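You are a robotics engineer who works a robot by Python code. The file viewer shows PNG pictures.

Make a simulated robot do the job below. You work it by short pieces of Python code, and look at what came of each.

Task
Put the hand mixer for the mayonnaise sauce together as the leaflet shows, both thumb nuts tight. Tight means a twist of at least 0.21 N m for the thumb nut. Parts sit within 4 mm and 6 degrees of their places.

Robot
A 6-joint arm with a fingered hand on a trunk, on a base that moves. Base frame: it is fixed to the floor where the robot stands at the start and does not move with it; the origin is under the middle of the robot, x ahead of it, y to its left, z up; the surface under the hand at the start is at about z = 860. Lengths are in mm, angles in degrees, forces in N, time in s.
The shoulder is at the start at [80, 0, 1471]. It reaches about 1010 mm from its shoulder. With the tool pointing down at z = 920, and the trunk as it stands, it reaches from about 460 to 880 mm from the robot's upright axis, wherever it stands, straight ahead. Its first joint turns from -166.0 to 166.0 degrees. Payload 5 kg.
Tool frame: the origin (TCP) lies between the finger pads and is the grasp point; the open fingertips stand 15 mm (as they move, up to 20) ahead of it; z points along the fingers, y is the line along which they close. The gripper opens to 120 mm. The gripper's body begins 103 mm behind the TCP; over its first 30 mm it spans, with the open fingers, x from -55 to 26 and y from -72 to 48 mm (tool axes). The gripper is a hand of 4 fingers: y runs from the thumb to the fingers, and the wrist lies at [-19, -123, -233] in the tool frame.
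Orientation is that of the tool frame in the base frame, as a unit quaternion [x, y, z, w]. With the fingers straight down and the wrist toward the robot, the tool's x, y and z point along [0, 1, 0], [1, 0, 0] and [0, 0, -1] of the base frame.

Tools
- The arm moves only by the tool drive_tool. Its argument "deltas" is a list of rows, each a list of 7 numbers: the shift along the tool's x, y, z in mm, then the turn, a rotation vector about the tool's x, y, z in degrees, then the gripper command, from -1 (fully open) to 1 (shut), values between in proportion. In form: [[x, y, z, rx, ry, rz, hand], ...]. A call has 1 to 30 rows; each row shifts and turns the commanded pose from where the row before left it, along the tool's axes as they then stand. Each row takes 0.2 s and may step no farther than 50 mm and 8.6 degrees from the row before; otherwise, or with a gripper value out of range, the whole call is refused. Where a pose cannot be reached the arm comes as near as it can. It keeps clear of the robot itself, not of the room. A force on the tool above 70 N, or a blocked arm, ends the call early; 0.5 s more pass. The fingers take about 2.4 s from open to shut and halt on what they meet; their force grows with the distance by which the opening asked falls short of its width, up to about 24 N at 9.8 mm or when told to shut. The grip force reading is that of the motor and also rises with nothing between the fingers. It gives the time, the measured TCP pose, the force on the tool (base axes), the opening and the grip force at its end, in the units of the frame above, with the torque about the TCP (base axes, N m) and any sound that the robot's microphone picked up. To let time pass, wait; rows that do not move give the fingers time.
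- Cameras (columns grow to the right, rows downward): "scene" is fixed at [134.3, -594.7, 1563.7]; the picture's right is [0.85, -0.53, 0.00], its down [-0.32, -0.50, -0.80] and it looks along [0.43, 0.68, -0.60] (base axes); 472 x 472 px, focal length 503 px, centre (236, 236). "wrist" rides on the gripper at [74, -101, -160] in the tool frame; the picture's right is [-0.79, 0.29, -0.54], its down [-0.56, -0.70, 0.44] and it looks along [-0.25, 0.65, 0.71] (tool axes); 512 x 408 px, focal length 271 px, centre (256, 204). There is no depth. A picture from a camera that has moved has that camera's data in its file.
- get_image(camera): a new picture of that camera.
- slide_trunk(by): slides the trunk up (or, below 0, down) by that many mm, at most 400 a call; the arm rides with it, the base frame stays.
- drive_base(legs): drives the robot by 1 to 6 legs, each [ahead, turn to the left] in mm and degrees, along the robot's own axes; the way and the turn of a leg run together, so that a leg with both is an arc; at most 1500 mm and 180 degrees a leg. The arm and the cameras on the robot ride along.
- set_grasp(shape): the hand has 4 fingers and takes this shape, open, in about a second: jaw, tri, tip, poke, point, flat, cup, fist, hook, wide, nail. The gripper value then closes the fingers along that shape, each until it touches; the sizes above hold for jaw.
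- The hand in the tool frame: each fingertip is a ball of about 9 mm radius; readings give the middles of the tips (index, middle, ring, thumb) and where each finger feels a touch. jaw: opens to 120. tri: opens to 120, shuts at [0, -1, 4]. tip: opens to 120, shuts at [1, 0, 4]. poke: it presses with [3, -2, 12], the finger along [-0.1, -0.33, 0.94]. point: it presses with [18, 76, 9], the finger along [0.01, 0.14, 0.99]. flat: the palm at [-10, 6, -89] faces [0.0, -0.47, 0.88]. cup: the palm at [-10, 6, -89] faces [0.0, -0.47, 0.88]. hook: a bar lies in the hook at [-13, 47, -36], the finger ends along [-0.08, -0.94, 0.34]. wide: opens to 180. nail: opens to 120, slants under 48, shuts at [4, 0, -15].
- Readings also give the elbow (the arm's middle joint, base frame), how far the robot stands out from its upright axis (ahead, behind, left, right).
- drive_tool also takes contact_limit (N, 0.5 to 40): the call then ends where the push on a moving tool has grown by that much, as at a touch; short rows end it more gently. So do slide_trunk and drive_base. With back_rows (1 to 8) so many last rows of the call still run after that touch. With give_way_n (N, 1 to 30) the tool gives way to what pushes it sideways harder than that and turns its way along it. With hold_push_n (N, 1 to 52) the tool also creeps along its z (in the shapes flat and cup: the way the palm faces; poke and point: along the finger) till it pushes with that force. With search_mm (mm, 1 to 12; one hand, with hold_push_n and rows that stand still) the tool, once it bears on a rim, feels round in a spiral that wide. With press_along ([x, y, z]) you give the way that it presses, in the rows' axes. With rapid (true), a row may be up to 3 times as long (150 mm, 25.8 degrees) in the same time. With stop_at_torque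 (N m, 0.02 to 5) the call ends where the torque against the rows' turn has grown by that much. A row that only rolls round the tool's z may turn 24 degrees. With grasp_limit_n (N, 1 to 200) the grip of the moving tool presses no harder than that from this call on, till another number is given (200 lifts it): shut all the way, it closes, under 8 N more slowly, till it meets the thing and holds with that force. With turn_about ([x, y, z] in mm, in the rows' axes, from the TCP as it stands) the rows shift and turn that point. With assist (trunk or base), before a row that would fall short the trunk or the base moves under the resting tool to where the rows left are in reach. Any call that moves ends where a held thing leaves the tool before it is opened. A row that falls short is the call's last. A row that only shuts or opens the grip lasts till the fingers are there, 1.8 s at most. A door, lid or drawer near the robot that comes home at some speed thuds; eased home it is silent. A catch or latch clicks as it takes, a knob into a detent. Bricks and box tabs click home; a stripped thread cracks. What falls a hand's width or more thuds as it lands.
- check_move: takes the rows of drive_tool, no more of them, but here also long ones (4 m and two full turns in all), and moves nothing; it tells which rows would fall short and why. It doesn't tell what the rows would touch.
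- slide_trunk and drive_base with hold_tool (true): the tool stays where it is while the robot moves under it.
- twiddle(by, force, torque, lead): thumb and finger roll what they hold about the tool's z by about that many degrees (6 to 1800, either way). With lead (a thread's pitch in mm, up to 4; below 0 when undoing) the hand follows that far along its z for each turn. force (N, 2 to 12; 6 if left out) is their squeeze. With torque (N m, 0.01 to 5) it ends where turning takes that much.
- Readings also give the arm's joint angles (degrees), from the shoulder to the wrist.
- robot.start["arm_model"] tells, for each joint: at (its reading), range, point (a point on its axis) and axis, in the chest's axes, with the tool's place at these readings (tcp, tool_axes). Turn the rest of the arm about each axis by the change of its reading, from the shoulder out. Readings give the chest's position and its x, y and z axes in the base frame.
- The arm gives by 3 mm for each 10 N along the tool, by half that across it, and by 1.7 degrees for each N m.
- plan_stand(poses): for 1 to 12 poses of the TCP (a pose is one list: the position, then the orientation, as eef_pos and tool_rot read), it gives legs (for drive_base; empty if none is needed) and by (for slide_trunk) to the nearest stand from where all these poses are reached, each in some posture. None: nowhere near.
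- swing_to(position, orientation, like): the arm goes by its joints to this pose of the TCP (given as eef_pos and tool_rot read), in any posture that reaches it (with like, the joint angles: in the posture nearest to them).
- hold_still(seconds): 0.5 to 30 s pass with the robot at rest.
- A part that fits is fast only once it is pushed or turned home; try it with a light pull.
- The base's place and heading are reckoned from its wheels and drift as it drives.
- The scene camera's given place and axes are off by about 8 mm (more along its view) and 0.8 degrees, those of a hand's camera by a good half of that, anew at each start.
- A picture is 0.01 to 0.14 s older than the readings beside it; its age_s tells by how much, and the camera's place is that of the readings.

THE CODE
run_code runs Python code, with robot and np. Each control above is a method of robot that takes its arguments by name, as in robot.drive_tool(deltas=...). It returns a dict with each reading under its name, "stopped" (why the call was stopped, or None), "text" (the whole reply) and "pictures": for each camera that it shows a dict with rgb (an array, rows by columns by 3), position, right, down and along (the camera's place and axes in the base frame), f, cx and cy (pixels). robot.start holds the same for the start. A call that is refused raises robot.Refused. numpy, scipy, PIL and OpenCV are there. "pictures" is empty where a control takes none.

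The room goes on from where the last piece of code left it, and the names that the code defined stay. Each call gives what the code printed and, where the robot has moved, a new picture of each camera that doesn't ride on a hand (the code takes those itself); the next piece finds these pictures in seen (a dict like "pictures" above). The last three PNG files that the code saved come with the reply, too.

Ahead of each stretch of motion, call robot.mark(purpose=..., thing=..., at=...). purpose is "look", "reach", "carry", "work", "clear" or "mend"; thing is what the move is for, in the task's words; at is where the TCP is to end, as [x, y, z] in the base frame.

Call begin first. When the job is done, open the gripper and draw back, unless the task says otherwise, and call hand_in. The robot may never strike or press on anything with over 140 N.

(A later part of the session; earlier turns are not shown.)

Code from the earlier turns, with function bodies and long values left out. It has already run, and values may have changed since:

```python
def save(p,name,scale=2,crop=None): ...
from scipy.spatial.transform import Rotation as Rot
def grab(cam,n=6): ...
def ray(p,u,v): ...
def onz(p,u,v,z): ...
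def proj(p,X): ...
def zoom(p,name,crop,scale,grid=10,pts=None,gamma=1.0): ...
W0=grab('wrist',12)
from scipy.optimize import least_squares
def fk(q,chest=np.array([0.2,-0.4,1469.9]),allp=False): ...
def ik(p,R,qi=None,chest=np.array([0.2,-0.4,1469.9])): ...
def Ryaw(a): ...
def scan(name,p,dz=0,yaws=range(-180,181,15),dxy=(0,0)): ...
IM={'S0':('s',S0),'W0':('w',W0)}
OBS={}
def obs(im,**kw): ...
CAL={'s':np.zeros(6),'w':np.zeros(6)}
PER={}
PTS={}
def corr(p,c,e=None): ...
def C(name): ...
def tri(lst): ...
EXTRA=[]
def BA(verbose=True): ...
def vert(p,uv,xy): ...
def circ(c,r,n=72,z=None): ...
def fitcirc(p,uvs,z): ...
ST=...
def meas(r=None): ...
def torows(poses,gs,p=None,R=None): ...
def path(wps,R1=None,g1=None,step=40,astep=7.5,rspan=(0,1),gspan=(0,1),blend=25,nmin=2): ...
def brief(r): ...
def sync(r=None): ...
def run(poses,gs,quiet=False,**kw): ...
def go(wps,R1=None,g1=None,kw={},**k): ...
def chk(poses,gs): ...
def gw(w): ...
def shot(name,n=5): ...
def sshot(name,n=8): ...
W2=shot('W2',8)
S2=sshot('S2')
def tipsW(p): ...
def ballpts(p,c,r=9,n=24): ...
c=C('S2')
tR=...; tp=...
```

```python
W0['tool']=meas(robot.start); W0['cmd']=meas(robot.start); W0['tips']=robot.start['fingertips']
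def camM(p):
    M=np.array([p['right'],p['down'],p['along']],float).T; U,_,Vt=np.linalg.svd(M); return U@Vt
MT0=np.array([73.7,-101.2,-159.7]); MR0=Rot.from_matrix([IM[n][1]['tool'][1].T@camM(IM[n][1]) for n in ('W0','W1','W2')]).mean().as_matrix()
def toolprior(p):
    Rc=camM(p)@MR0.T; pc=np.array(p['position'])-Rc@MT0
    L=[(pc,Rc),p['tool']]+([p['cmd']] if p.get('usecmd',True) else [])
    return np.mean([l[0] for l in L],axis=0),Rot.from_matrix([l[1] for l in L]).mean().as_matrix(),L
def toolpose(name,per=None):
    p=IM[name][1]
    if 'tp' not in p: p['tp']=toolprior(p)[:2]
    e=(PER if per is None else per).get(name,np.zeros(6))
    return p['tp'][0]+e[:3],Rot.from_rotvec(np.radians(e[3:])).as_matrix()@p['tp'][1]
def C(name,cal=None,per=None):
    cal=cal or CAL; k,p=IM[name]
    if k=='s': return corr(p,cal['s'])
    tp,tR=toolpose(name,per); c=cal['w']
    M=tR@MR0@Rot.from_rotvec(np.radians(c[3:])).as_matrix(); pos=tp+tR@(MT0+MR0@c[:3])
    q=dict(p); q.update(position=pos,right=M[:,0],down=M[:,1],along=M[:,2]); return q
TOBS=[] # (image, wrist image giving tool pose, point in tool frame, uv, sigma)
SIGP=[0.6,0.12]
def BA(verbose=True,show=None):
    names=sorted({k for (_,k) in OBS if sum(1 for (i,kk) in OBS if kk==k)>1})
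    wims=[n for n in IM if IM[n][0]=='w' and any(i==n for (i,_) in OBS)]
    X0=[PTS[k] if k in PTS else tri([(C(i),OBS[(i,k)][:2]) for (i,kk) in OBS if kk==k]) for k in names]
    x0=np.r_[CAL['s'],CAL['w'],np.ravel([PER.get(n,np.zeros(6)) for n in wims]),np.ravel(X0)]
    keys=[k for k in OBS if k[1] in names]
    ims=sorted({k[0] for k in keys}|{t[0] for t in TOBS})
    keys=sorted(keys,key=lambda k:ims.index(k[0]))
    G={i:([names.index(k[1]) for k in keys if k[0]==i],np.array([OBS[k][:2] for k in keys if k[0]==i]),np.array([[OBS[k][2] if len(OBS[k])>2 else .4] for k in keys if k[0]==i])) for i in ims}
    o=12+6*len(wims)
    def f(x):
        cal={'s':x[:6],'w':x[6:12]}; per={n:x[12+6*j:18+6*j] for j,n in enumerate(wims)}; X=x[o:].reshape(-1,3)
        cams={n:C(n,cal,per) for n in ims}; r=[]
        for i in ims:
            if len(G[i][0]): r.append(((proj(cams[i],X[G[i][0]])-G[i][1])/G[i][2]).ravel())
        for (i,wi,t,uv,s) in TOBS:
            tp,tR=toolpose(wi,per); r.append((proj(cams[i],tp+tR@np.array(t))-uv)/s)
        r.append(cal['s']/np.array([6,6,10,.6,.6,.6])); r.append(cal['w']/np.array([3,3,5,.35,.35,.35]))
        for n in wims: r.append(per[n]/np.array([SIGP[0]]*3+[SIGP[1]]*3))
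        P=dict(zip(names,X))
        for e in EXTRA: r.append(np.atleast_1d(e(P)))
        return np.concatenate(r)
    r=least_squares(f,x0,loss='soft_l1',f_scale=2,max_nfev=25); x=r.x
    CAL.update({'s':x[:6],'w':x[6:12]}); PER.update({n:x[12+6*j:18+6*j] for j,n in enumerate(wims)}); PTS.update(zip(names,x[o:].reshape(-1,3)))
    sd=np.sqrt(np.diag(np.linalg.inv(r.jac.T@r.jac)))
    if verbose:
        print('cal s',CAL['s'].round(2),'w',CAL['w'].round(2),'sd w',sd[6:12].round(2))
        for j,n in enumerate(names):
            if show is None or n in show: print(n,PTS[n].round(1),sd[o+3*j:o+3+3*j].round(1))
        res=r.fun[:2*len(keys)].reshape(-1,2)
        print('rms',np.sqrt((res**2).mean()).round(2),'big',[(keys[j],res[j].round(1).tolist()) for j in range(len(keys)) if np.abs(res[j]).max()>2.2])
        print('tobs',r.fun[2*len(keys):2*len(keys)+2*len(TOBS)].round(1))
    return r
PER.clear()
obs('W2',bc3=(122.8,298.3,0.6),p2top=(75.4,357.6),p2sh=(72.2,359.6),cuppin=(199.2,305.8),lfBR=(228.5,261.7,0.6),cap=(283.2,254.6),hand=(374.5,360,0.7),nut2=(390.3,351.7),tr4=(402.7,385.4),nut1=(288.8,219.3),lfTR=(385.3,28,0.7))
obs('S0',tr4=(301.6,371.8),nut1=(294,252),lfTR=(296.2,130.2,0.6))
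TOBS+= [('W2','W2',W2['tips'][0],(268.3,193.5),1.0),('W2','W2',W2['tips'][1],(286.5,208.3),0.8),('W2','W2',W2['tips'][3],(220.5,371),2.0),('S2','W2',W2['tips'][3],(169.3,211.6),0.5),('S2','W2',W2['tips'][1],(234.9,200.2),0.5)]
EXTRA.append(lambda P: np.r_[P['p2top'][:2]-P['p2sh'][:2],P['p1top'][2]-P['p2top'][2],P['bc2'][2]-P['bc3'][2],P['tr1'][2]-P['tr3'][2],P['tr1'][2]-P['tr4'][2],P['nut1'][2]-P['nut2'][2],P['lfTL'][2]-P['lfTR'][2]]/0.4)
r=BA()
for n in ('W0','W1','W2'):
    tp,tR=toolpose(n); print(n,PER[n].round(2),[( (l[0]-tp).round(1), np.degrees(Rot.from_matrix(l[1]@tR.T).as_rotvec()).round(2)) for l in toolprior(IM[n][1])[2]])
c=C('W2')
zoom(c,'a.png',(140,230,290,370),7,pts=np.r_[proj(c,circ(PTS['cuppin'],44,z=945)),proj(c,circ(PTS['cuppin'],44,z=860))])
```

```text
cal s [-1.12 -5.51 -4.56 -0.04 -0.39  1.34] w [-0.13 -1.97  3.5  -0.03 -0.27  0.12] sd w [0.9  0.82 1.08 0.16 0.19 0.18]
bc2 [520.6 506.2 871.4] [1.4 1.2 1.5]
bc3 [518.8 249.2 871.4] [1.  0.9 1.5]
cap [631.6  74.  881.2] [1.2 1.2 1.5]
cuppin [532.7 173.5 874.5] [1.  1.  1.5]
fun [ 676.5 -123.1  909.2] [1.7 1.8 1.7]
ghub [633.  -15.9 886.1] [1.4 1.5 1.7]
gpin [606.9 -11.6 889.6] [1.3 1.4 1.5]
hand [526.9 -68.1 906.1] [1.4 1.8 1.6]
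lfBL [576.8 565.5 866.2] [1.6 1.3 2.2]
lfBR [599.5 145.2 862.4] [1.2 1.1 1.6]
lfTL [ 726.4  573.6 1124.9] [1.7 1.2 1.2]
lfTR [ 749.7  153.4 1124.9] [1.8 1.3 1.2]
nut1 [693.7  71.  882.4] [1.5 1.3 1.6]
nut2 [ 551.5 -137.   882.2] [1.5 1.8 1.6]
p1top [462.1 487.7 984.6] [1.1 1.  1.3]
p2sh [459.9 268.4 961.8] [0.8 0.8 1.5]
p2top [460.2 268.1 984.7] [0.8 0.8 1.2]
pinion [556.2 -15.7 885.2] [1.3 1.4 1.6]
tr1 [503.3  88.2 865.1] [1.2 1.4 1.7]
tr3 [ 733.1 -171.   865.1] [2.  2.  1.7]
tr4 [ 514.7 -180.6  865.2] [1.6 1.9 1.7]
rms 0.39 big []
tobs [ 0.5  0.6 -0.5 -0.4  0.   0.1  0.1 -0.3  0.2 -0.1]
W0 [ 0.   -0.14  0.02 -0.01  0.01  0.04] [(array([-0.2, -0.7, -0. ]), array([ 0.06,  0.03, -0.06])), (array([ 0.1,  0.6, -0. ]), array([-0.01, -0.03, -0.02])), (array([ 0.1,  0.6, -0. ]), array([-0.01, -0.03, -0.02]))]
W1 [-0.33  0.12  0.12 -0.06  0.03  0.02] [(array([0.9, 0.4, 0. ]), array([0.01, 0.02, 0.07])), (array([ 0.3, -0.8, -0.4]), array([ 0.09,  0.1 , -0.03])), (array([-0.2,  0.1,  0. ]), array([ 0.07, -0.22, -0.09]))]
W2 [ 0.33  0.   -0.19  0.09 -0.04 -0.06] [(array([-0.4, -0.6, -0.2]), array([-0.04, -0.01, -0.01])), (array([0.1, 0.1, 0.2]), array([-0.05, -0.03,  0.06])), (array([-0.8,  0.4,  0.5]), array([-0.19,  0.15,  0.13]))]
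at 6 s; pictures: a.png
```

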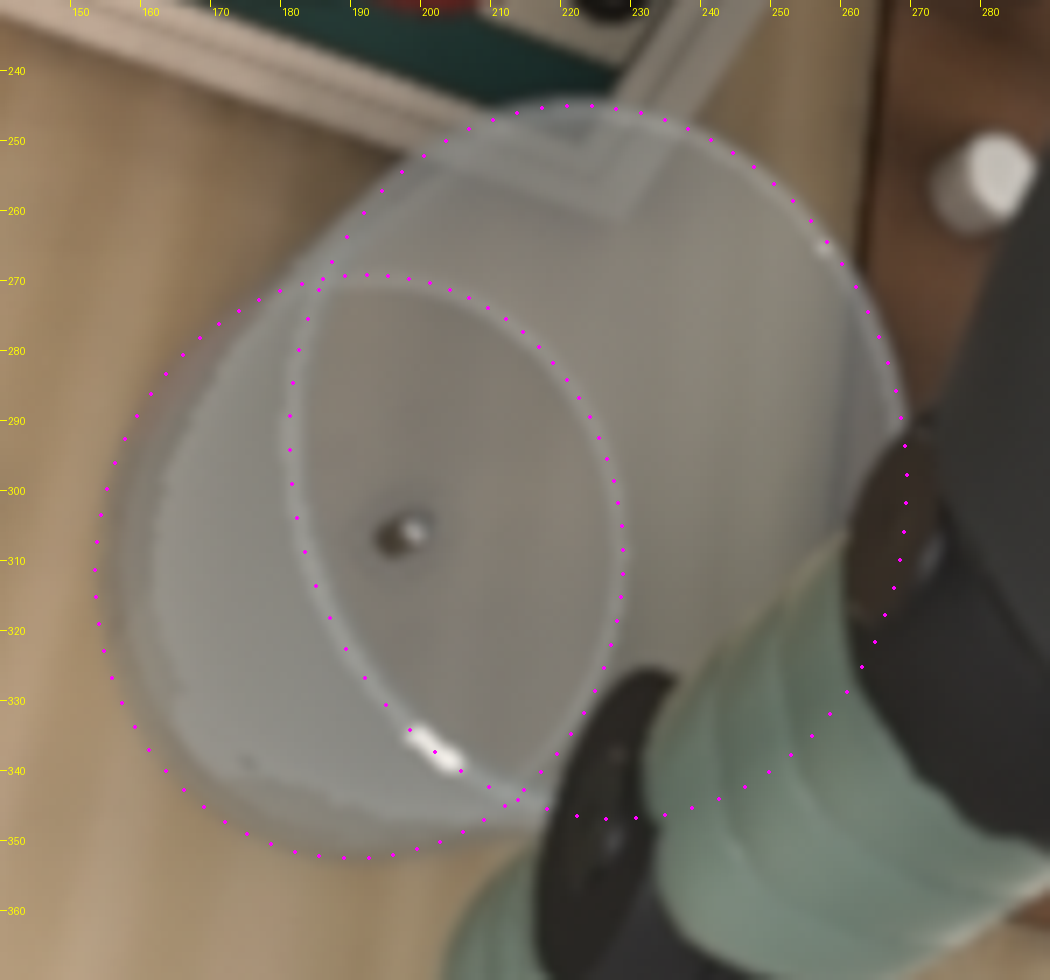

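```python
print('ring',fitcirc(C('W1'),[(2,341.5),(20,319.5),(45,307),(68,303.5),(90,309),(104,322),(109.7,342),(104,368),(90,387),(70,402)],881))
print('ring in',fitcirc(C('W1'),[(3,345),(22,321.5),(46,309),(68,305.8),(89,311),(102,323.5),(107.3,342),(102,367),(88.5,385.3),(69,399.7)],881))
cup=PTS['cuppin'][:2]
tgt=np.r_[cup+0.7*Ryaw(-10)[:2,1],925]
r=go([(tgt[0],tgt[1],965),tgt],g1=gw(112),step=25,gspan=(0,0.5))
r=run([(ST['p'],ST['R'])]*2,[gw(90),gw(70)],grasp_limit_n=15)
W3=shot('W3'); c=C('W3')
zoom(c,'a.png',(0,100,400,408),3,grid=20,pts=np.r_[proj(c,circ(PTS['cuppin'],44,z=945)),proj(c,circ(PTS['cuppin'],44,z=860)),[proj(c,PTS['cuppin'])]])
```

```text
ring (array([461.67986015, 378.23561894]), np.float64(50.13138985332277))
ring in (array([461.75837021, 378.132378  ]), np.float64(47.6343279940037))
t 7.4 pos [533.8 172.6 923.1] cmd-meas [-0.4  0.8  1.9] rot err [0.09 0.07 0.14] F [-0.6, -0.9, -0.8] T [-0.02, 0.06, 0.01] w 112.8 gf 0.0 stopped None
    fingertips: [[10.9, 64.5, 5.6], [-10.7, 65.5, 4.7], [-32.6, -8.3, -64.8], [0.3, -66.1, 3.1]]
    joint angles: [-27.9, -1.1, 0.0, 99.1, -23.4, -69.0, 40.7]
    joints allow a turn about the tool's z of: [100.0, -200.0]
    chest position: [-0.1, -0.1, 1556.8]
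t 9.1 pos [533.7 172.6 923.2] cmd-meas [-0.3  0.8  1.8] rot err [0.01 0.16 0.14] F [0.3, 0.3, -0.5] T [-0.01, 0.01, 0.02] w 89.6 gf 15.6 stopped None
    mean force: [0.22, -0.16, 0.16]
    fingertips: [[11.2, 48.6, 5.1], [-11.6, 48.5, 4.9], [-32.2, -7.1, -75.1], [-0.8, -52.6, 5.8]]
    touch: [[10.8, 43.3, 4.8], [-7.9, 42.5, 5.0], -, [0.8, -45.0, 5.0]]
    joint angles: [-27.9, -1.2, 0.0, 99.2, -23.5, -69.0, 40.8]
    joints allow a turn about the tool's z of: [100.0, -200.0]
    chest position: [-0.2, -0.1, 1556.8]
at 9 s; pictures: scene, a.png
```

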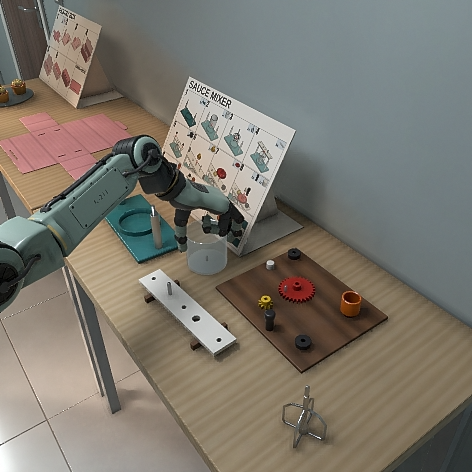

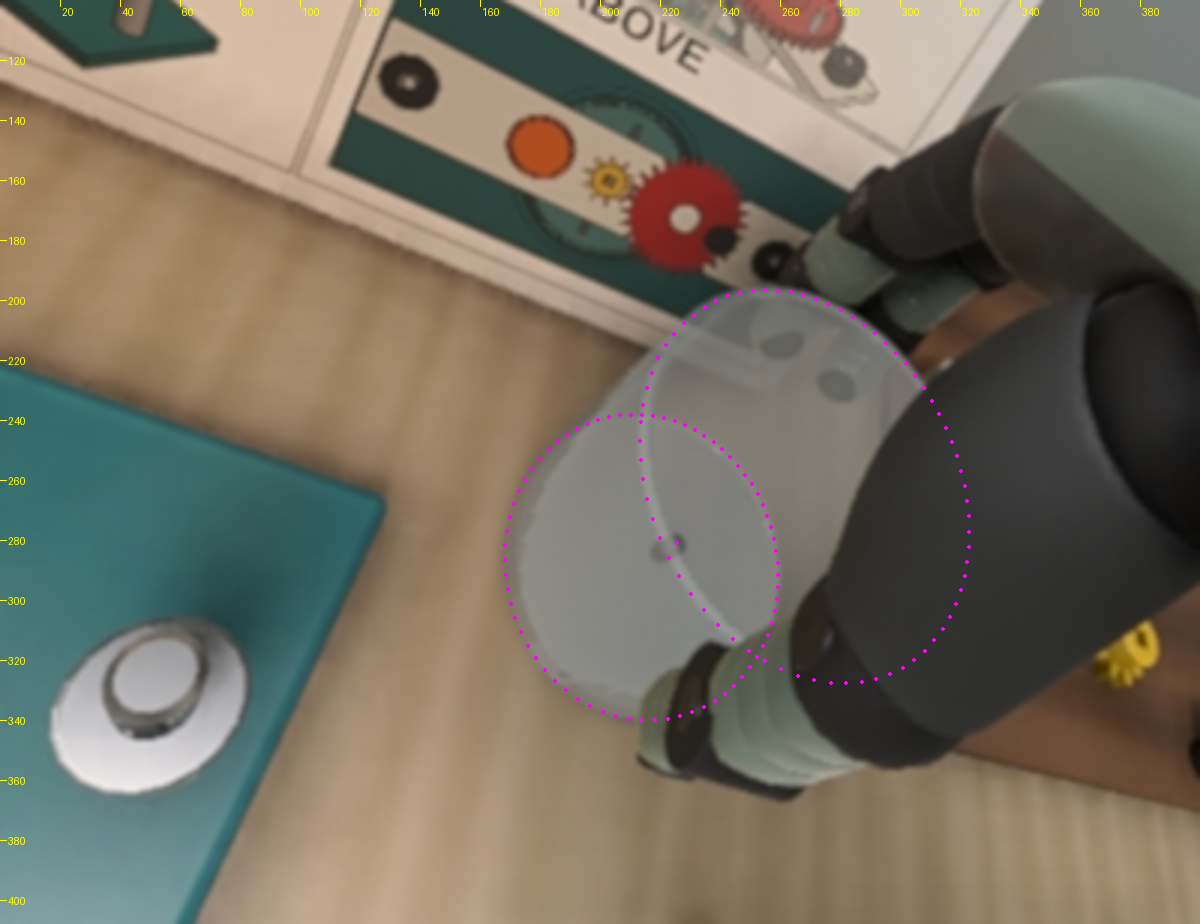

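```python
obs('W3',p2top=(51.3,325,0.7),p2sh=(49.3,335.3,0.7),bc3=(129,266.5,0.7),cuppin=(225.3,280.3))
r=BA(show=['p1top','p2top','p2sh','cuppin','bc3'])
tp,tR=toolpose('W3'); cupT=tR.T@(np.r_[PTS['cuppin'][:2],860]-tp); print('cup bottom in tool',cupT, 'tool',tp)
ringc=(PTS['p1top'][:2]+PTS['p2top'][:2])/2; print(ringc)
Rp=Ryaw(0)
tgt=np.r_[ringc,871]-Rp@cupT
robot.mark(purpose='carry',thing='mixer cup',at=tgt.round(1).tolist())
poses,gs=path([(ST['p'][0],ST['p'][1],1075),(tgt[0],tgt[1],1075),tgt+[0,0,22]],Rp,blend=45,step=35,rspan=(0.2,0.8))
chk(poses,gs)
r=run(poses,gs)
W4=shot('W4'); c=C('W4'); S4=sshot('S4')
tp,tR=toolpose('W4'); cb=tp+tR@cupT; print(cb)
zoom(c,'a.png',(100,150,340,380),5,grid=20,pts=np.r_[proj(c,circ(cb,44)),proj(c,circ(cb+[0,0,85],44)),[proj(c,cb+[0,0,14.5])],proj(c,circ(np.r_[ringc,881],47.6))])
c=C('S4');zoom(c,'b.png',(95,150,195,270),9,pts=np.r_[proj(c,circ(cb,44)),proj(c,circ(cb+[0,0,85],44))])
```

```text
cal s [-1.26 -5.77 -3.73 -0.04 -0.39  1.34] w [-0.12 -1.9   3.65 -0.03 -0.27  0.12] sd w [0.86 0.72 1.04 0.14 0.18 0.17]
bc3 [518.8 249.2 871.6] [0.9 0.8 1.4]
cuppin [532.9 173.8 874.9] [0.8 0.8 1.3]
p1top [462.1 487.6 984.8] [1.  1.  1.2]
p2sh [459.9 268.5 962.1] [0.8 0.8 1.4]
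p2top [460.2 268.2 984.9] [0.8 0.8 1.2]
rms 0.39 big []
tobs [ 0.5  0.6 -0.5 -0.5 -0.   0.2  0.1 -0.2  0.3 -0.1]
cup bottom in tool [ 1.13906749 -0.82973112 64.46285466] tool [533.43076414 172.55877672 924.46388523]
[461.19916121 377.92129912]
every row is in reach
fingertips at the last pose, as now bent (base frame): [[512.0, 387.0, 953.0], [512.0, 365.0, 954.0], [456.0, 344.0, 1033.0], [410.0, 376.0, 953.0]]
t 13.0 pos [463.6 376.2 957.7] cmd-meas [-1.6  0.6 -0.2] rot err [-0.16  0.    0.32] F [0.9, 0.0, -1.6] T [-0.02, -0.01, 0.01] w 85.9 gf 15.3 stopped None
    fingertips: [[11.2, 48.6, 5.1], [-11.3, 46.0, 3.9], [-33.5, -4.4, -78.2], [0.0, -52.0, 3.6]]
    touch: [[11.5, 42.7, 5.1], [-8.8, 38.6, 4.0], -, [1.1, -44.9, 5.2]]
    joint angles: [-53.9, 8.9, 0.0, 92.8, -29.7, -79.4, 54.0]
    joints allow a turn about the tool's z of: [120.0, -190.0]
    chest position: [-0.3, 0.1, 1556.8]
[461.47300068 377.72700266 892.90461609]
at 13 s; pictures: scene, a.png, b.png
```

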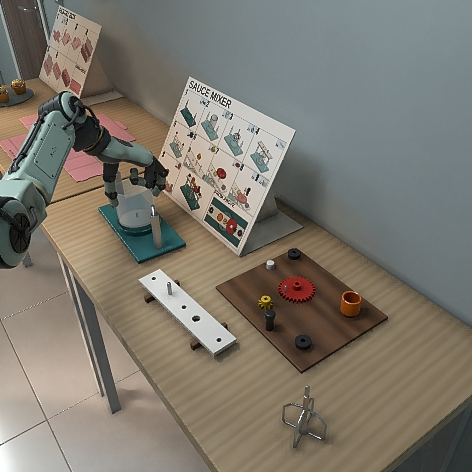

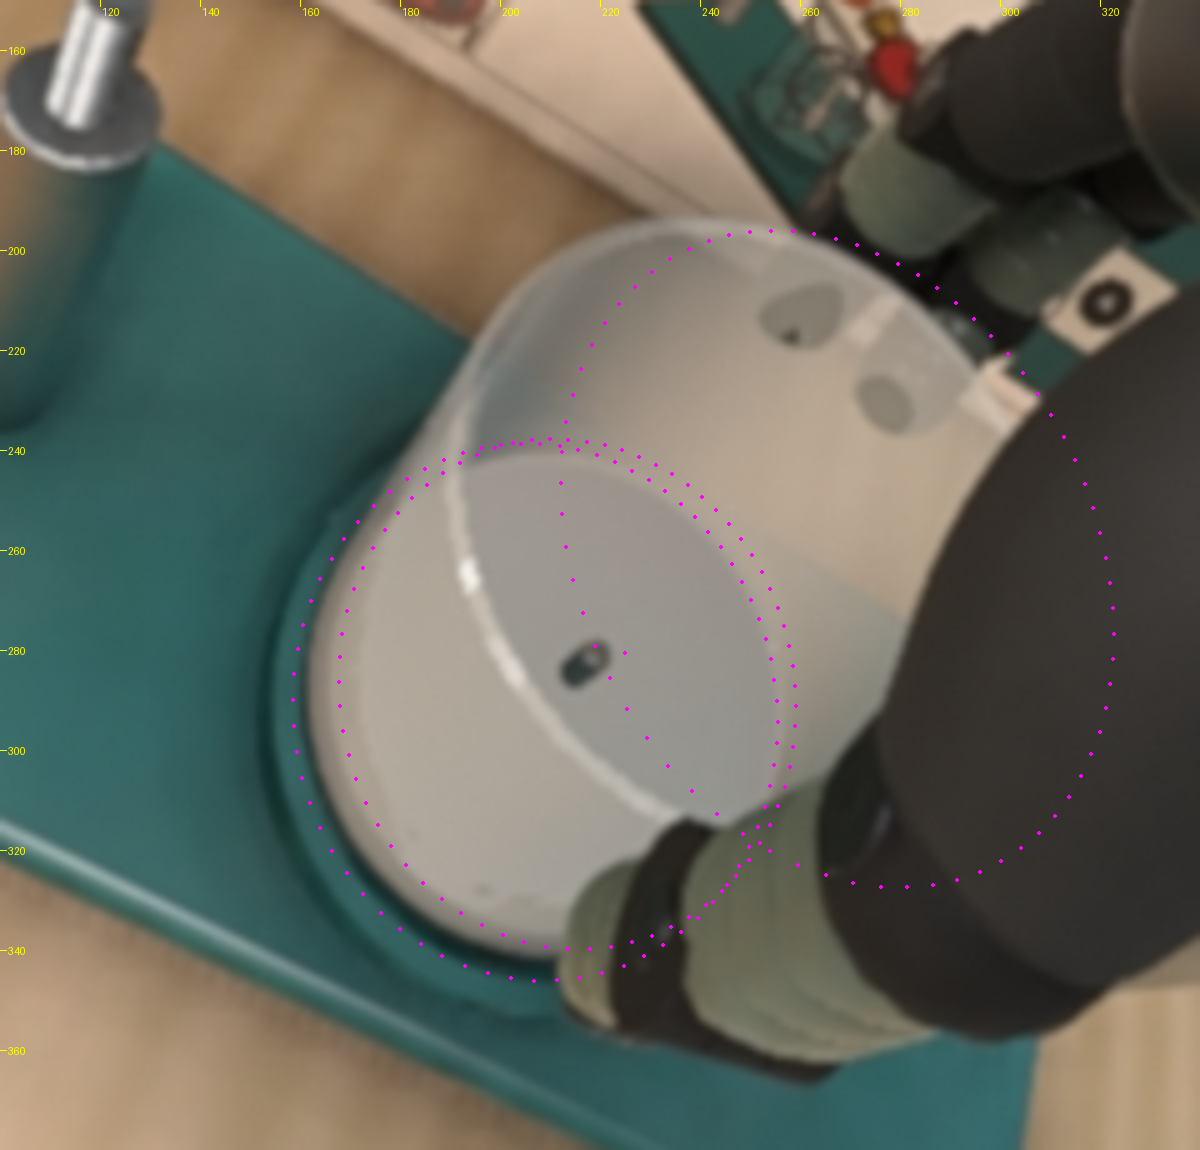

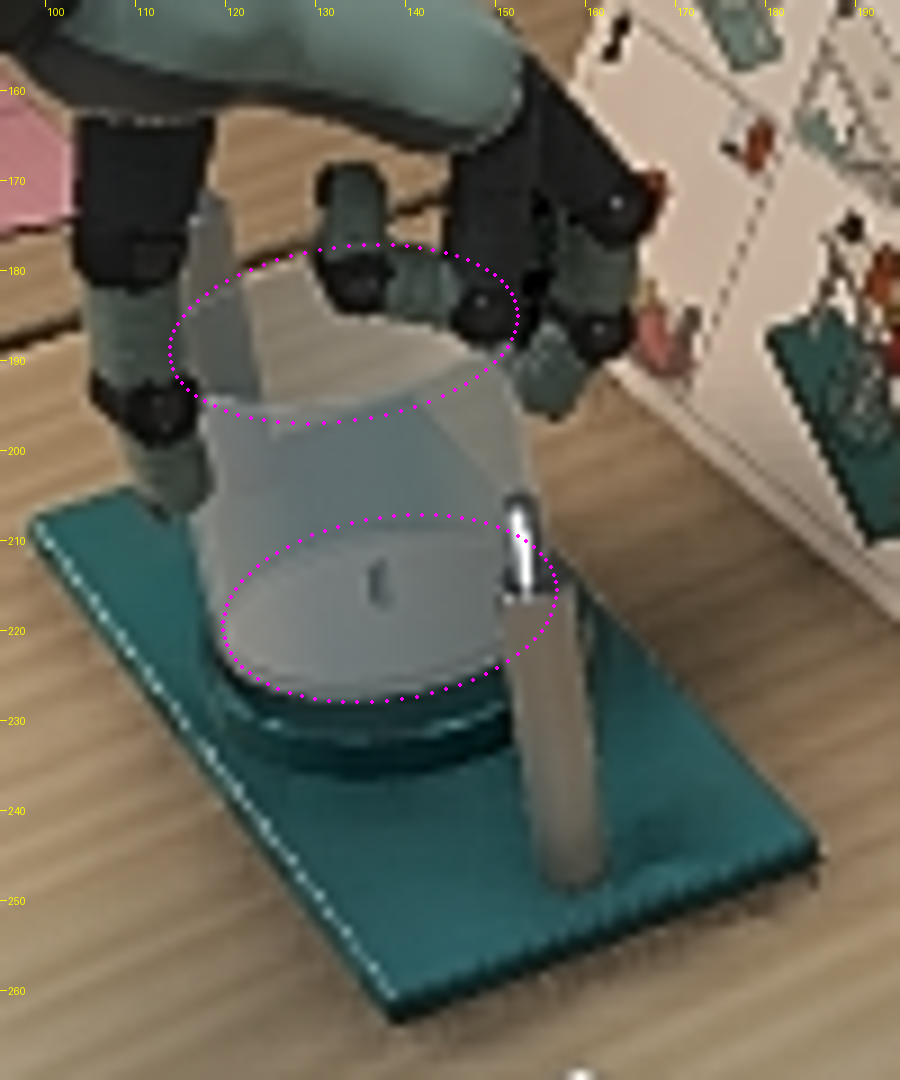

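```python
def axR(a,b): return Rot.from_rotvec(np.radians([a,b,0])).as_matrix()
def circ3(c,R,r,h,n=180): return np.array(c)+circ((0,0,h),r,n)@R.T
def dcurve(P,uv):
    uv=np.atleast_2d(np.array(uv,float)); A=P; B=np.roll(P,-1,0); out=[]
    for q in uv:
        t=np.clip(((q-A)*(B-A)).sum(1)/(((B-A)**2).sum(1)+1e-12),0,1); D=q-(A+t[:,None]*(B-A)); d=np.linalg.norm(D,axis=1); j=d.argmin()
        e=B[j]-A[j]; out.append(d[j]*np.sign(e[0]*D[j][1]-e[1]*D[j][0]))
    return np.array(out)
W4b=grab('wrist',3); print('moved since',np.abs(W4b['rgb']-W4['rgb'])[180:350,150:300].mean())
c=C('W4'); cs=C('S4')
rim=[(190.5,246),(193.5,265),(202,284),(212,297),(231,311),(193,227),(202,210),(220,198),(240,195),(260,198),(280,209),(295,224)]
bot=[(161,288),(166,308),(178,326),(195,338),(208,341.5),(165.5,265)]
def f(x):
    R=axR(x[3],x[4])
    return np.r_[dcurve(proj(c,circ3(x[:3],R,43,85)),rim),dcurve(proj(c,circ3(x[:3],R,44,0)),bot),proj(c,x[:3]+R@[0,0,14.5])-(218.7,281.3),2*(proj(cs,x[:3]+R@[0,0,14.5])-(137,213))]
r=least_squares(f,np.r_[cb,0,0]); print(r.x,r.fun.round(1)); xc=r.x
R=axR(*xc[3:])
zoom(c,'a.png',(100,150,340,380),5,grid=20,pts=np.r_[proj(c,circ3(xc[:3],R,44,0,72)),proj(c,circ3(xc[:3],R,44,85,72)),[proj(c,xc[:3]+R@[0,0,14.5])],proj(c,circ(np.r_[ringc,881],47.6))])
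zoom(c,'b.png',(0,0,512,408),2.4,grid=20,pts=proj(c,np.array(list(PTS.values()))))
```

```text
moved since 3.3838135076252724
[459.92315061 380.1978789  889.48842106  -6.37984373   0.04726308] [-0.1 -0.1  0.1  0.2 -0.3  0.2  0.5 -0.3 -0.9  0.   0.4  0.8  0.5 -0.7 -0.7  0.3  1.   1.5 -0.1 -0.4 -1.1 -0.1]
at 13 s; pictures: a.png, b.png
```

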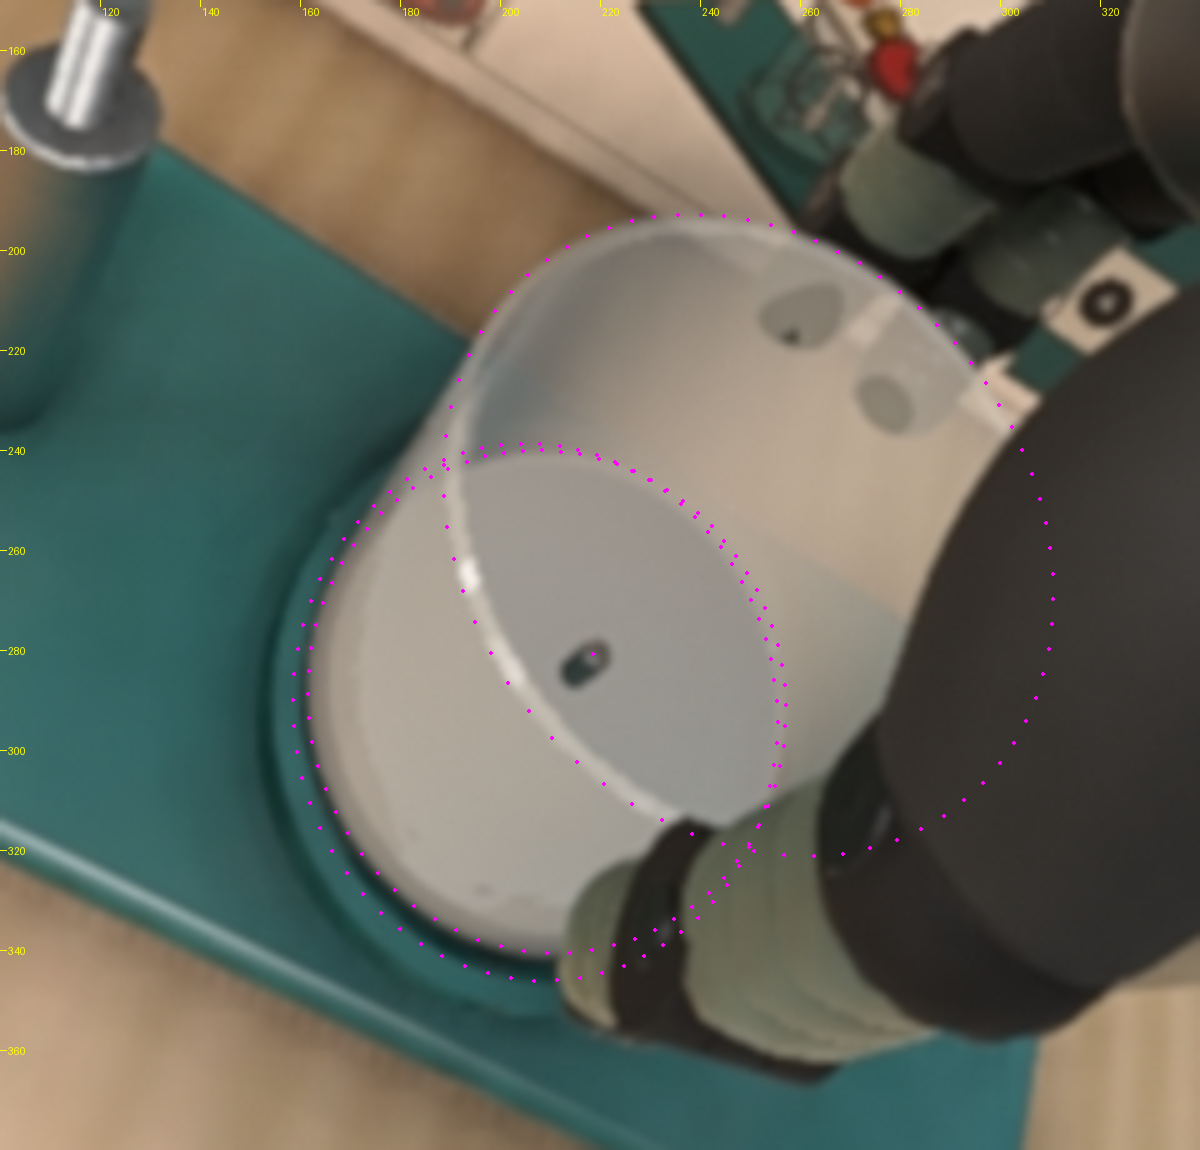

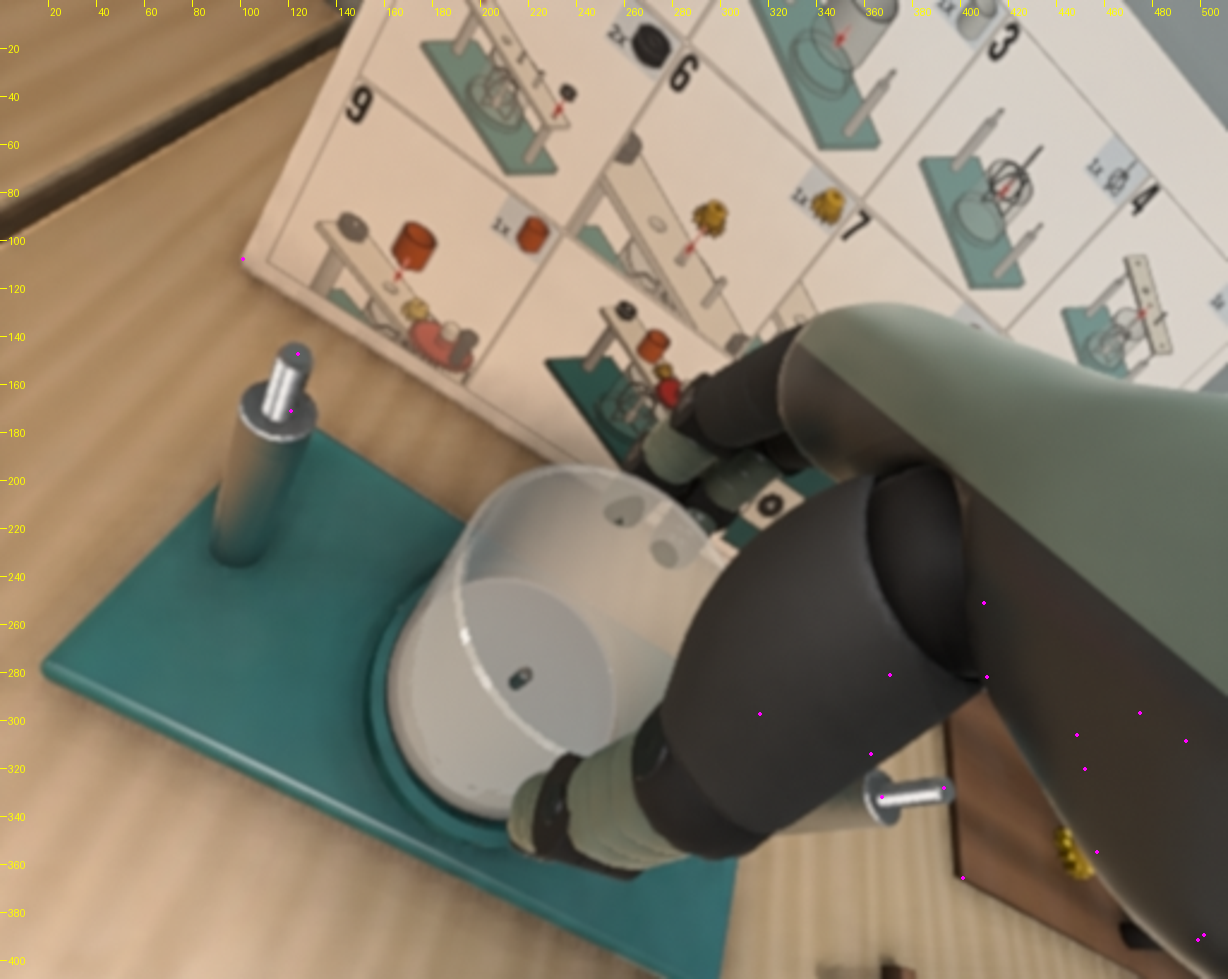

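```python
obs('W4',p1top=(122.7,147.5,0.6),p1sh=(116.5,171.8,0.6),p2top=(394.3,329.3,0.6),p2sh=(367.8,332,0.6),tr1=(399.3,365,0.7))
obs('S0',p1sh=(116.5,173.3,0.6))
EXTRA.append(lambda P: np.r_[P['p1top'][:2]-P['p1sh'][:2],P['p1sh'][2]-P['p2sh'][2]]/0.3)
r=BA(show=['p1top','p2top','p2sh','p1sh'])
c=C('W4'); cs=C('S4'); xc=least_squares(f,xc).x; print(xc)
ringc=(PTS['p1top'][:2]+PTS['p2top'][:2]+PTS['p1sh'][:2]+PTS['p2sh'][:2])/4; print(ringc)
def moveobj(c0,dR,c1):
    """commanded tool pose that takes a held point c0 to c1 with a turn dR"""
    return np.array(c1)+dR@(ST['p']-np.array(c0)), dR@ST['R']
dR=axR(*xc[3:]).T
p1,R1=moveobj(xc[:3],dR,np.r_[ringc,885])
poses,gs=path([p1],R1,nmin=3)
poses+=[(p1-[0,0,d],R1) for d in (4,8,11,13,15,16.5)]; gs+=[gs[-1]]*6
r=run(poses,gs,contact_limit=4)
W5=shot('W5'); c=C('W5')
zoom(c,'a.png',(100,150,340,380),5,grid=20,pts=np.r_[proj(c,circ(np.r_[ringc,871],44)),proj(c,circ(np.r_[ringc,956],44)),[proj(c,np.r_[ringc,885.5])]])
```

```text
cal s [ 0.32 -6.56 -4.98 -0.1  -0.47  1.41] w [ 0.31 -1.94  3.68 -0.04 -0.38  0.12] sd w [0.78 0.71 0.98 0.14 0.16 0.14]
p1sh [461.5 487.5 962. ] [0.9 0.8 1. ]
p1top [461.6 487.7 985.5] [0.9 0.8 1. ]
p2sh [459.7 268.4 962.1] [0.7 0.7 1. ]
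p2top [460.1 268.1 985.5] [0.7 0.7 0.9]
rms 0.43 big []
tobs [ 0.6  0.5 -0.4 -0.5 -0.1  0.1  0.2 -0.1  0.2 -0.1]
[460.0376473  380.28175726 889.62405042  -6.3243553    0.15710414]
[460.72217508 377.94820857]
t 15.2 pos [462.9 366.1 941.3] cmd-meas [-0.4  0.9 -5.8] rot err [ 0.    0.18 -0.15] F [1.2, 0.1, 0.5] T [0.01, -0.08, -0.01] w 85.3 gf 15.3 stopped stopped in row 9: the force on the tool changed by as much as was asked; the commanded pose now lies on the row's line, as far along as the tool got
    fingertips: [[11.2, 48.6, 5.1], [-11.2, 44.2, 3.7], [-33.5, -4.4, -78.2], [0.0, -52.0, 3.6]]
    touch: [[11.3, 42.4, 5.5], [-8.6, 39.0, 3.7], -, [-0.1, -44.7, 5.2]]
    joint angles: [-51.2, 4.6, 0.0, 94.7, -26.2, -71.7, 55.4]
    joints allow a turn about the tool's z of: [120.0, -210.0]
    chest position: [-0.4, -0.1, 1556.8]
    stopped in row 9: the force on the tool changed by as much as was asked; the commanded pose now lies on the row's line, as far along as the tool got
at 15 s; pictures: scene, a.png
```

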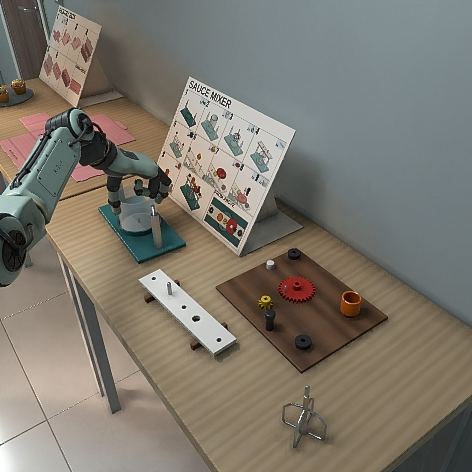

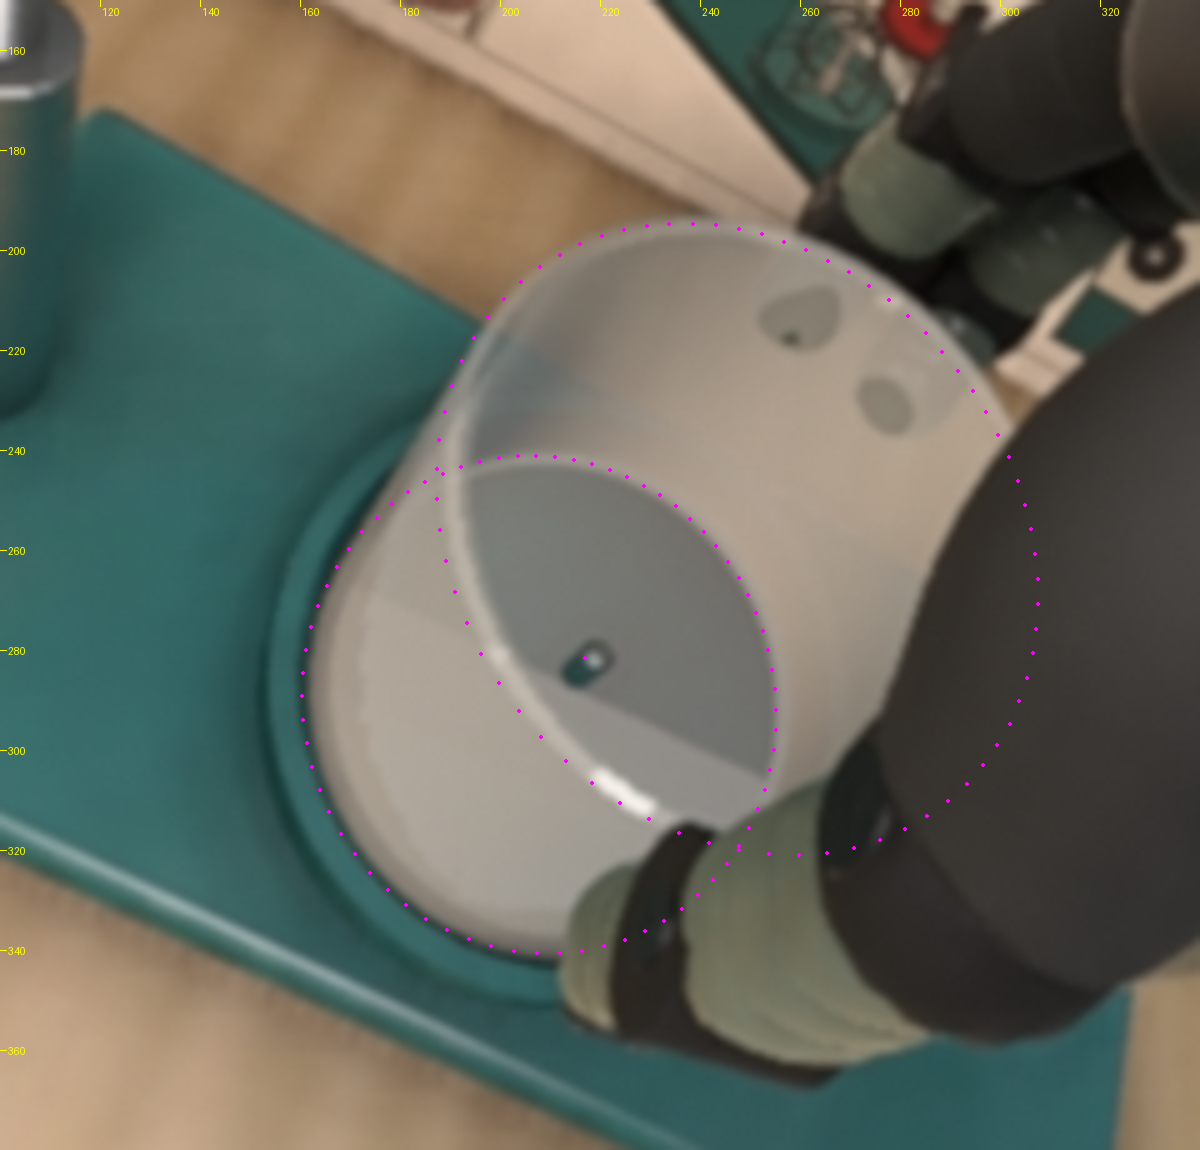

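```python
import re
def run(poses,gs,quiet=False,**kw):
    for i in range(0,len(poses),30):
        P=poses[i:i+30]; G=gs[i:i+30]; rows=torows(P,G); start=(ST['p'],ST['R'])
        r=robot.drive_tool(deltas=rows,**kw); ST['last']=r
        ST['p'],ST['R']=P[-1]; ST['g']=G[-1]
        st=r['stopped']
        if st and "lies on the row's line" in st:
            k=int(re.search(r'row (\d+)',st).group(1))-1
            a=start if k==0 else P[k-1]; b=P[k]; d=b[0]-a[0]; m,mR=meas(r)
            ST['p']=a[0]+d*((m-a[0])@d)/(d@d) if d@d>1e-6 else a[0]
            ST['R']=b[1] if np.allclose(a[1],b[1],atol=1e-6) else mR; ST['g']=G[k]
            if not quiet: brief(r)
        else:
            if not quiet or st: brief(r)
            if st or 'give_way_n' in kw or 'search_mm' in kw: sync(r)
            elif 'hold_push_n' in kw:
                d=ST['R']@np.array(kw.get('press_along',[0,0,1.]),float); d/=np.linalg.norm(d); ST['p']=ST['p']+d*((meas(r)[0]-ST['p'])@d)
        if st: break
    return r
def still(n=2,g=None,**kw): return run([(ST['p'],ST['R'])]*n,[ST['g'] if g is None else g]*n,**kw)
ST['p']=np.r_[p1[:2],941.0]; ST['R']=R1
robot.mark(purpose='work',thing='mixer cup',at=ST['p'].round(1).tolist())
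r=still(4,hold_push_n=5)
W6=shot('W6'); c=C('W6'); S6=sshot('S6'); cs=C('S6')
zoom(c,'a.png',(100,150,340,380),5,grid=20,pts=np.r_[proj(c,circ(np.r_[ringc,872],44)),proj(c,circ(np.r_[ringc,957],44)),[proj(c,np.r_[ringc,886.5])]])
zoom(cs,'b.png',(95,150,195,270),9,pts=np.r_[proj(cs,circ(np.r_[ringc,872],44)),proj(cs,circ(np.r_[ringc,957],44)),[proj(cs,np.r_[ringc,886.5])]])
```

```text
t 16.2 pos [462.9 366.3 941. ] cmd-meas [-0.4  0.7  0. ] rot err [ 0.    0.18 -0.15] F [-0.4, -1.1, 5.2] T [-0.03, -0.05, 0.01] w 85.3 gf 15.3 stopped None
    mean force: [-0.14, -0.39, 3.47]
    fingertips: [[11.2, 48.6, 5.1], [-11.2, 44.2, 3.7], [-33.5, -4.4, -78.2], [-1.1, -51.7, 4.5]]
    touch: [[10.4, 42.9, 5.4], [-10.3, 39.1, 4.3], -, [0.2, -44.9, 4.2]]
    joint angles: [-51.2, 4.7, 0.0, 94.6, -26.2, -71.6, 55.5]
    joints allow a turn about the tool's z of: [120.0, -210.0]
    chest position: [-0.7, -0.5, 1556.8]
at 16 s; pictures: scene, a.png, b.png
```

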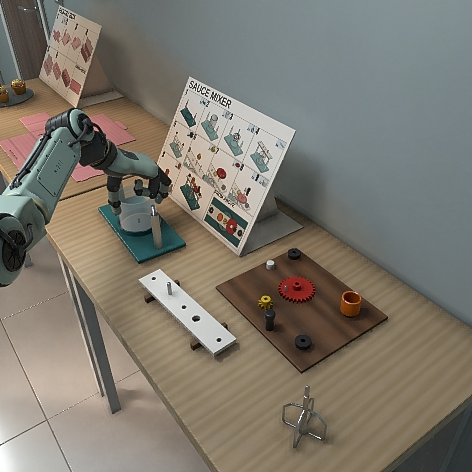

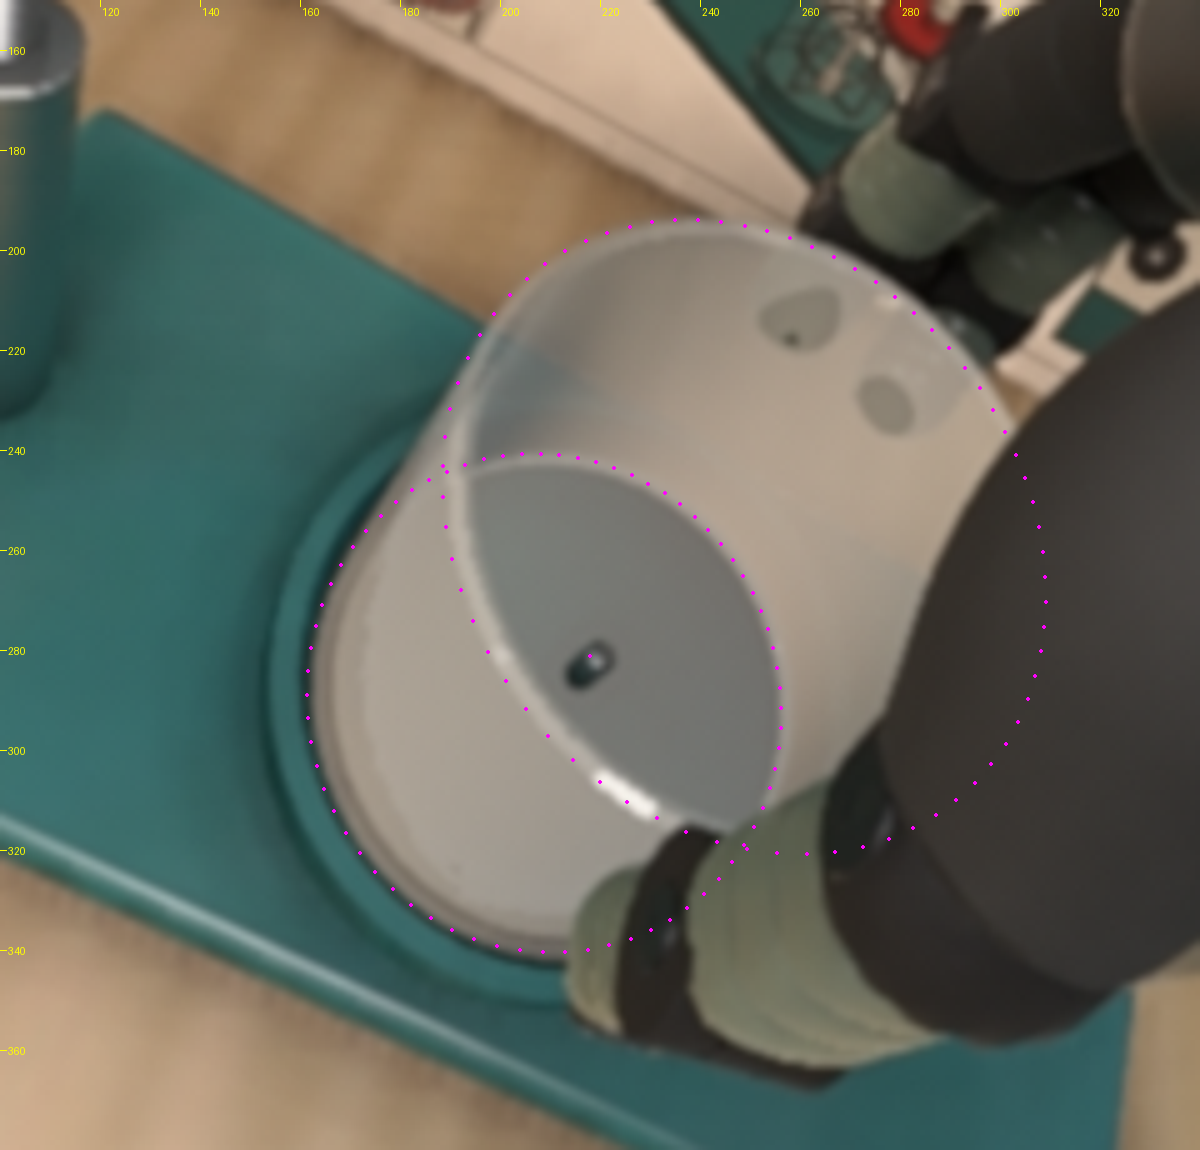

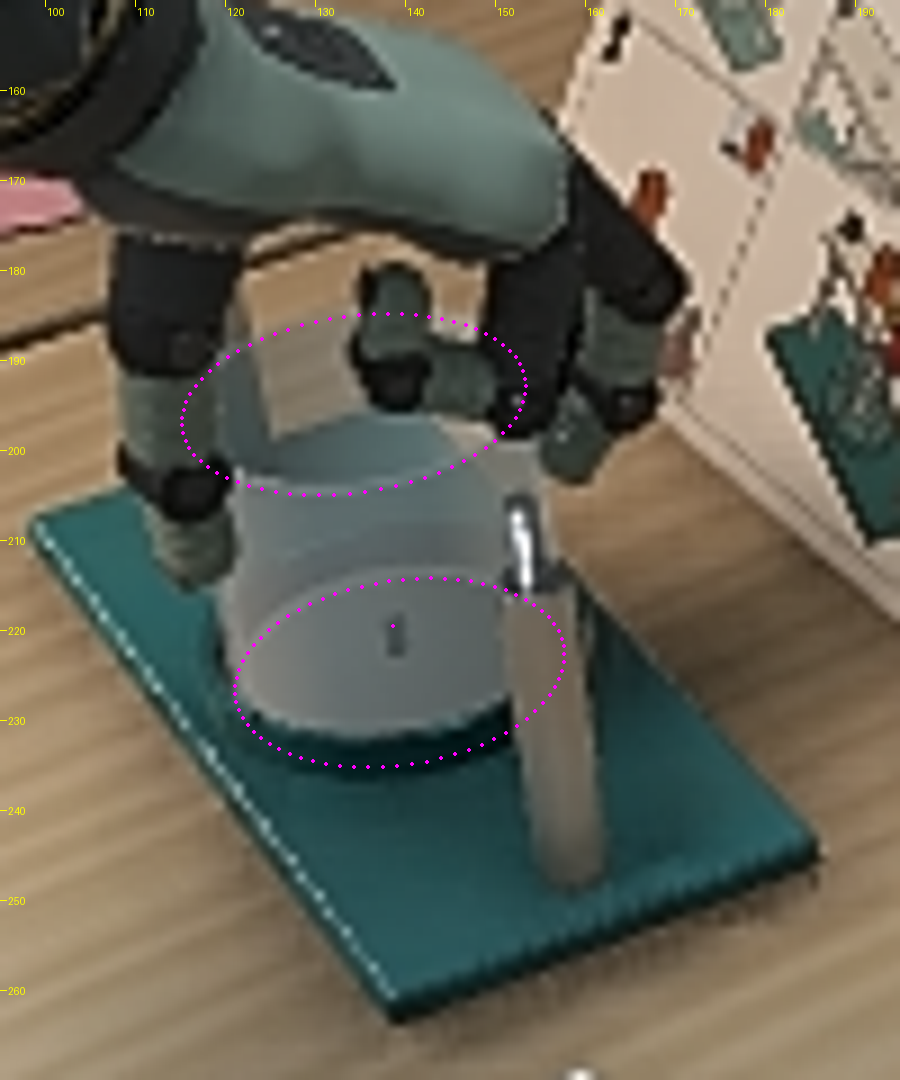

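```python
robot.mark(purpose='clear',thing='mixer cup',at=[462,366,1030])
r=still(1,gw(116),quiet=True)
print(r['gripper_width'],r['fingertips'])
robot.mark(purpose='reach',thing='whisk',at=[448,-270,958])
poses,gs=path([(ST['p'][0],ST['p'][1]+4,1045),(470,-60,1030)],Ryaw(-10),blend=45,rspan=(0.1,1))
chk(poses,gs)
r=run(poses,gs)
r=robot.set_grasp(shape='tip'); ST['last']=r; ST['g']=-1; brief(r)
W7=shot('W7',8); S7=sshot('S7'); c=C('W7'); cs=C('S7')
zoom(c,'a.png',(0,0,512,408),2.4,grid=20,pts=proj(c,np.array(list(PTS.values()))))
zoom(cs,'b.png',(95,150,195,270),9,pts=np.r_[proj(cs,circ(np.r_[ringc,872],44)),proj(cs,circ(np.r_[ringc,957],44)),[proj(cs,np.r_[ringc,886.5])]])
```

```text
111.8 [[11.0, 64.7, 4.7], [-11.3, 65.9, 4.4], [-33.1, -8.1, -65.2], [-0.1, -67.7, 2.0]]
every row is in reach
fingertips at the last pose, as now bent (base frame): [[536.0, -61.0, 1024.0], [534.0, -83.0, 1025.0], [457.0, -92.0, 1095.0], [404.0, -49.0, 1026.0]]
t 22.6 pos [ 471.   -60.7 1029. ] cmd-meas [-1.   0.7  1. ] rot err [-0.09 -0.07  0.07] F [-0.1, 1.1, -0.1] T [0.03, 0.01, -0.01] w 111.3 gf 0.0 stopped None
    fingertips: [[11.0, 64.7, 4.7], [-11.0, 67.1, 4.3], [-32.7, -7.7, -65.4], [-0.1, -67.7, 2.0]]
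    joint angles: [12.4, -12.6, 0.0, 128.2, 1.5, -78.7, -2.1]
    joints allow a turn about the tool's z of: [70.0, -80.0]
    chest position: [0.0, -0.3, 1556.8]
t 23.5 pos [ 470.9  -60.5 1029. ] cmd-meas [-0.9  0.5  1. ] rot err [-0.01 -0.16  0.07] F [-0.2, 0.6, 0.8] T [0.01, 0.03, 0.02] w 112.7 gf 0.0 stopped None
    fingertips: [[1.0, 68.1, 2.9], [-10.8, -3.3, -53.6], [-32.7, -7.7, -65.4], [-0.1, -69.0, 1.1]]
    joint angles: [12.3, -12.6, 0.0, 128.1, 1.3, -78.7, -2.0]
    chest position: [-0.4, -0.2, 1556.8]
at 24 s; pictures: scene, a.png, b.png
```

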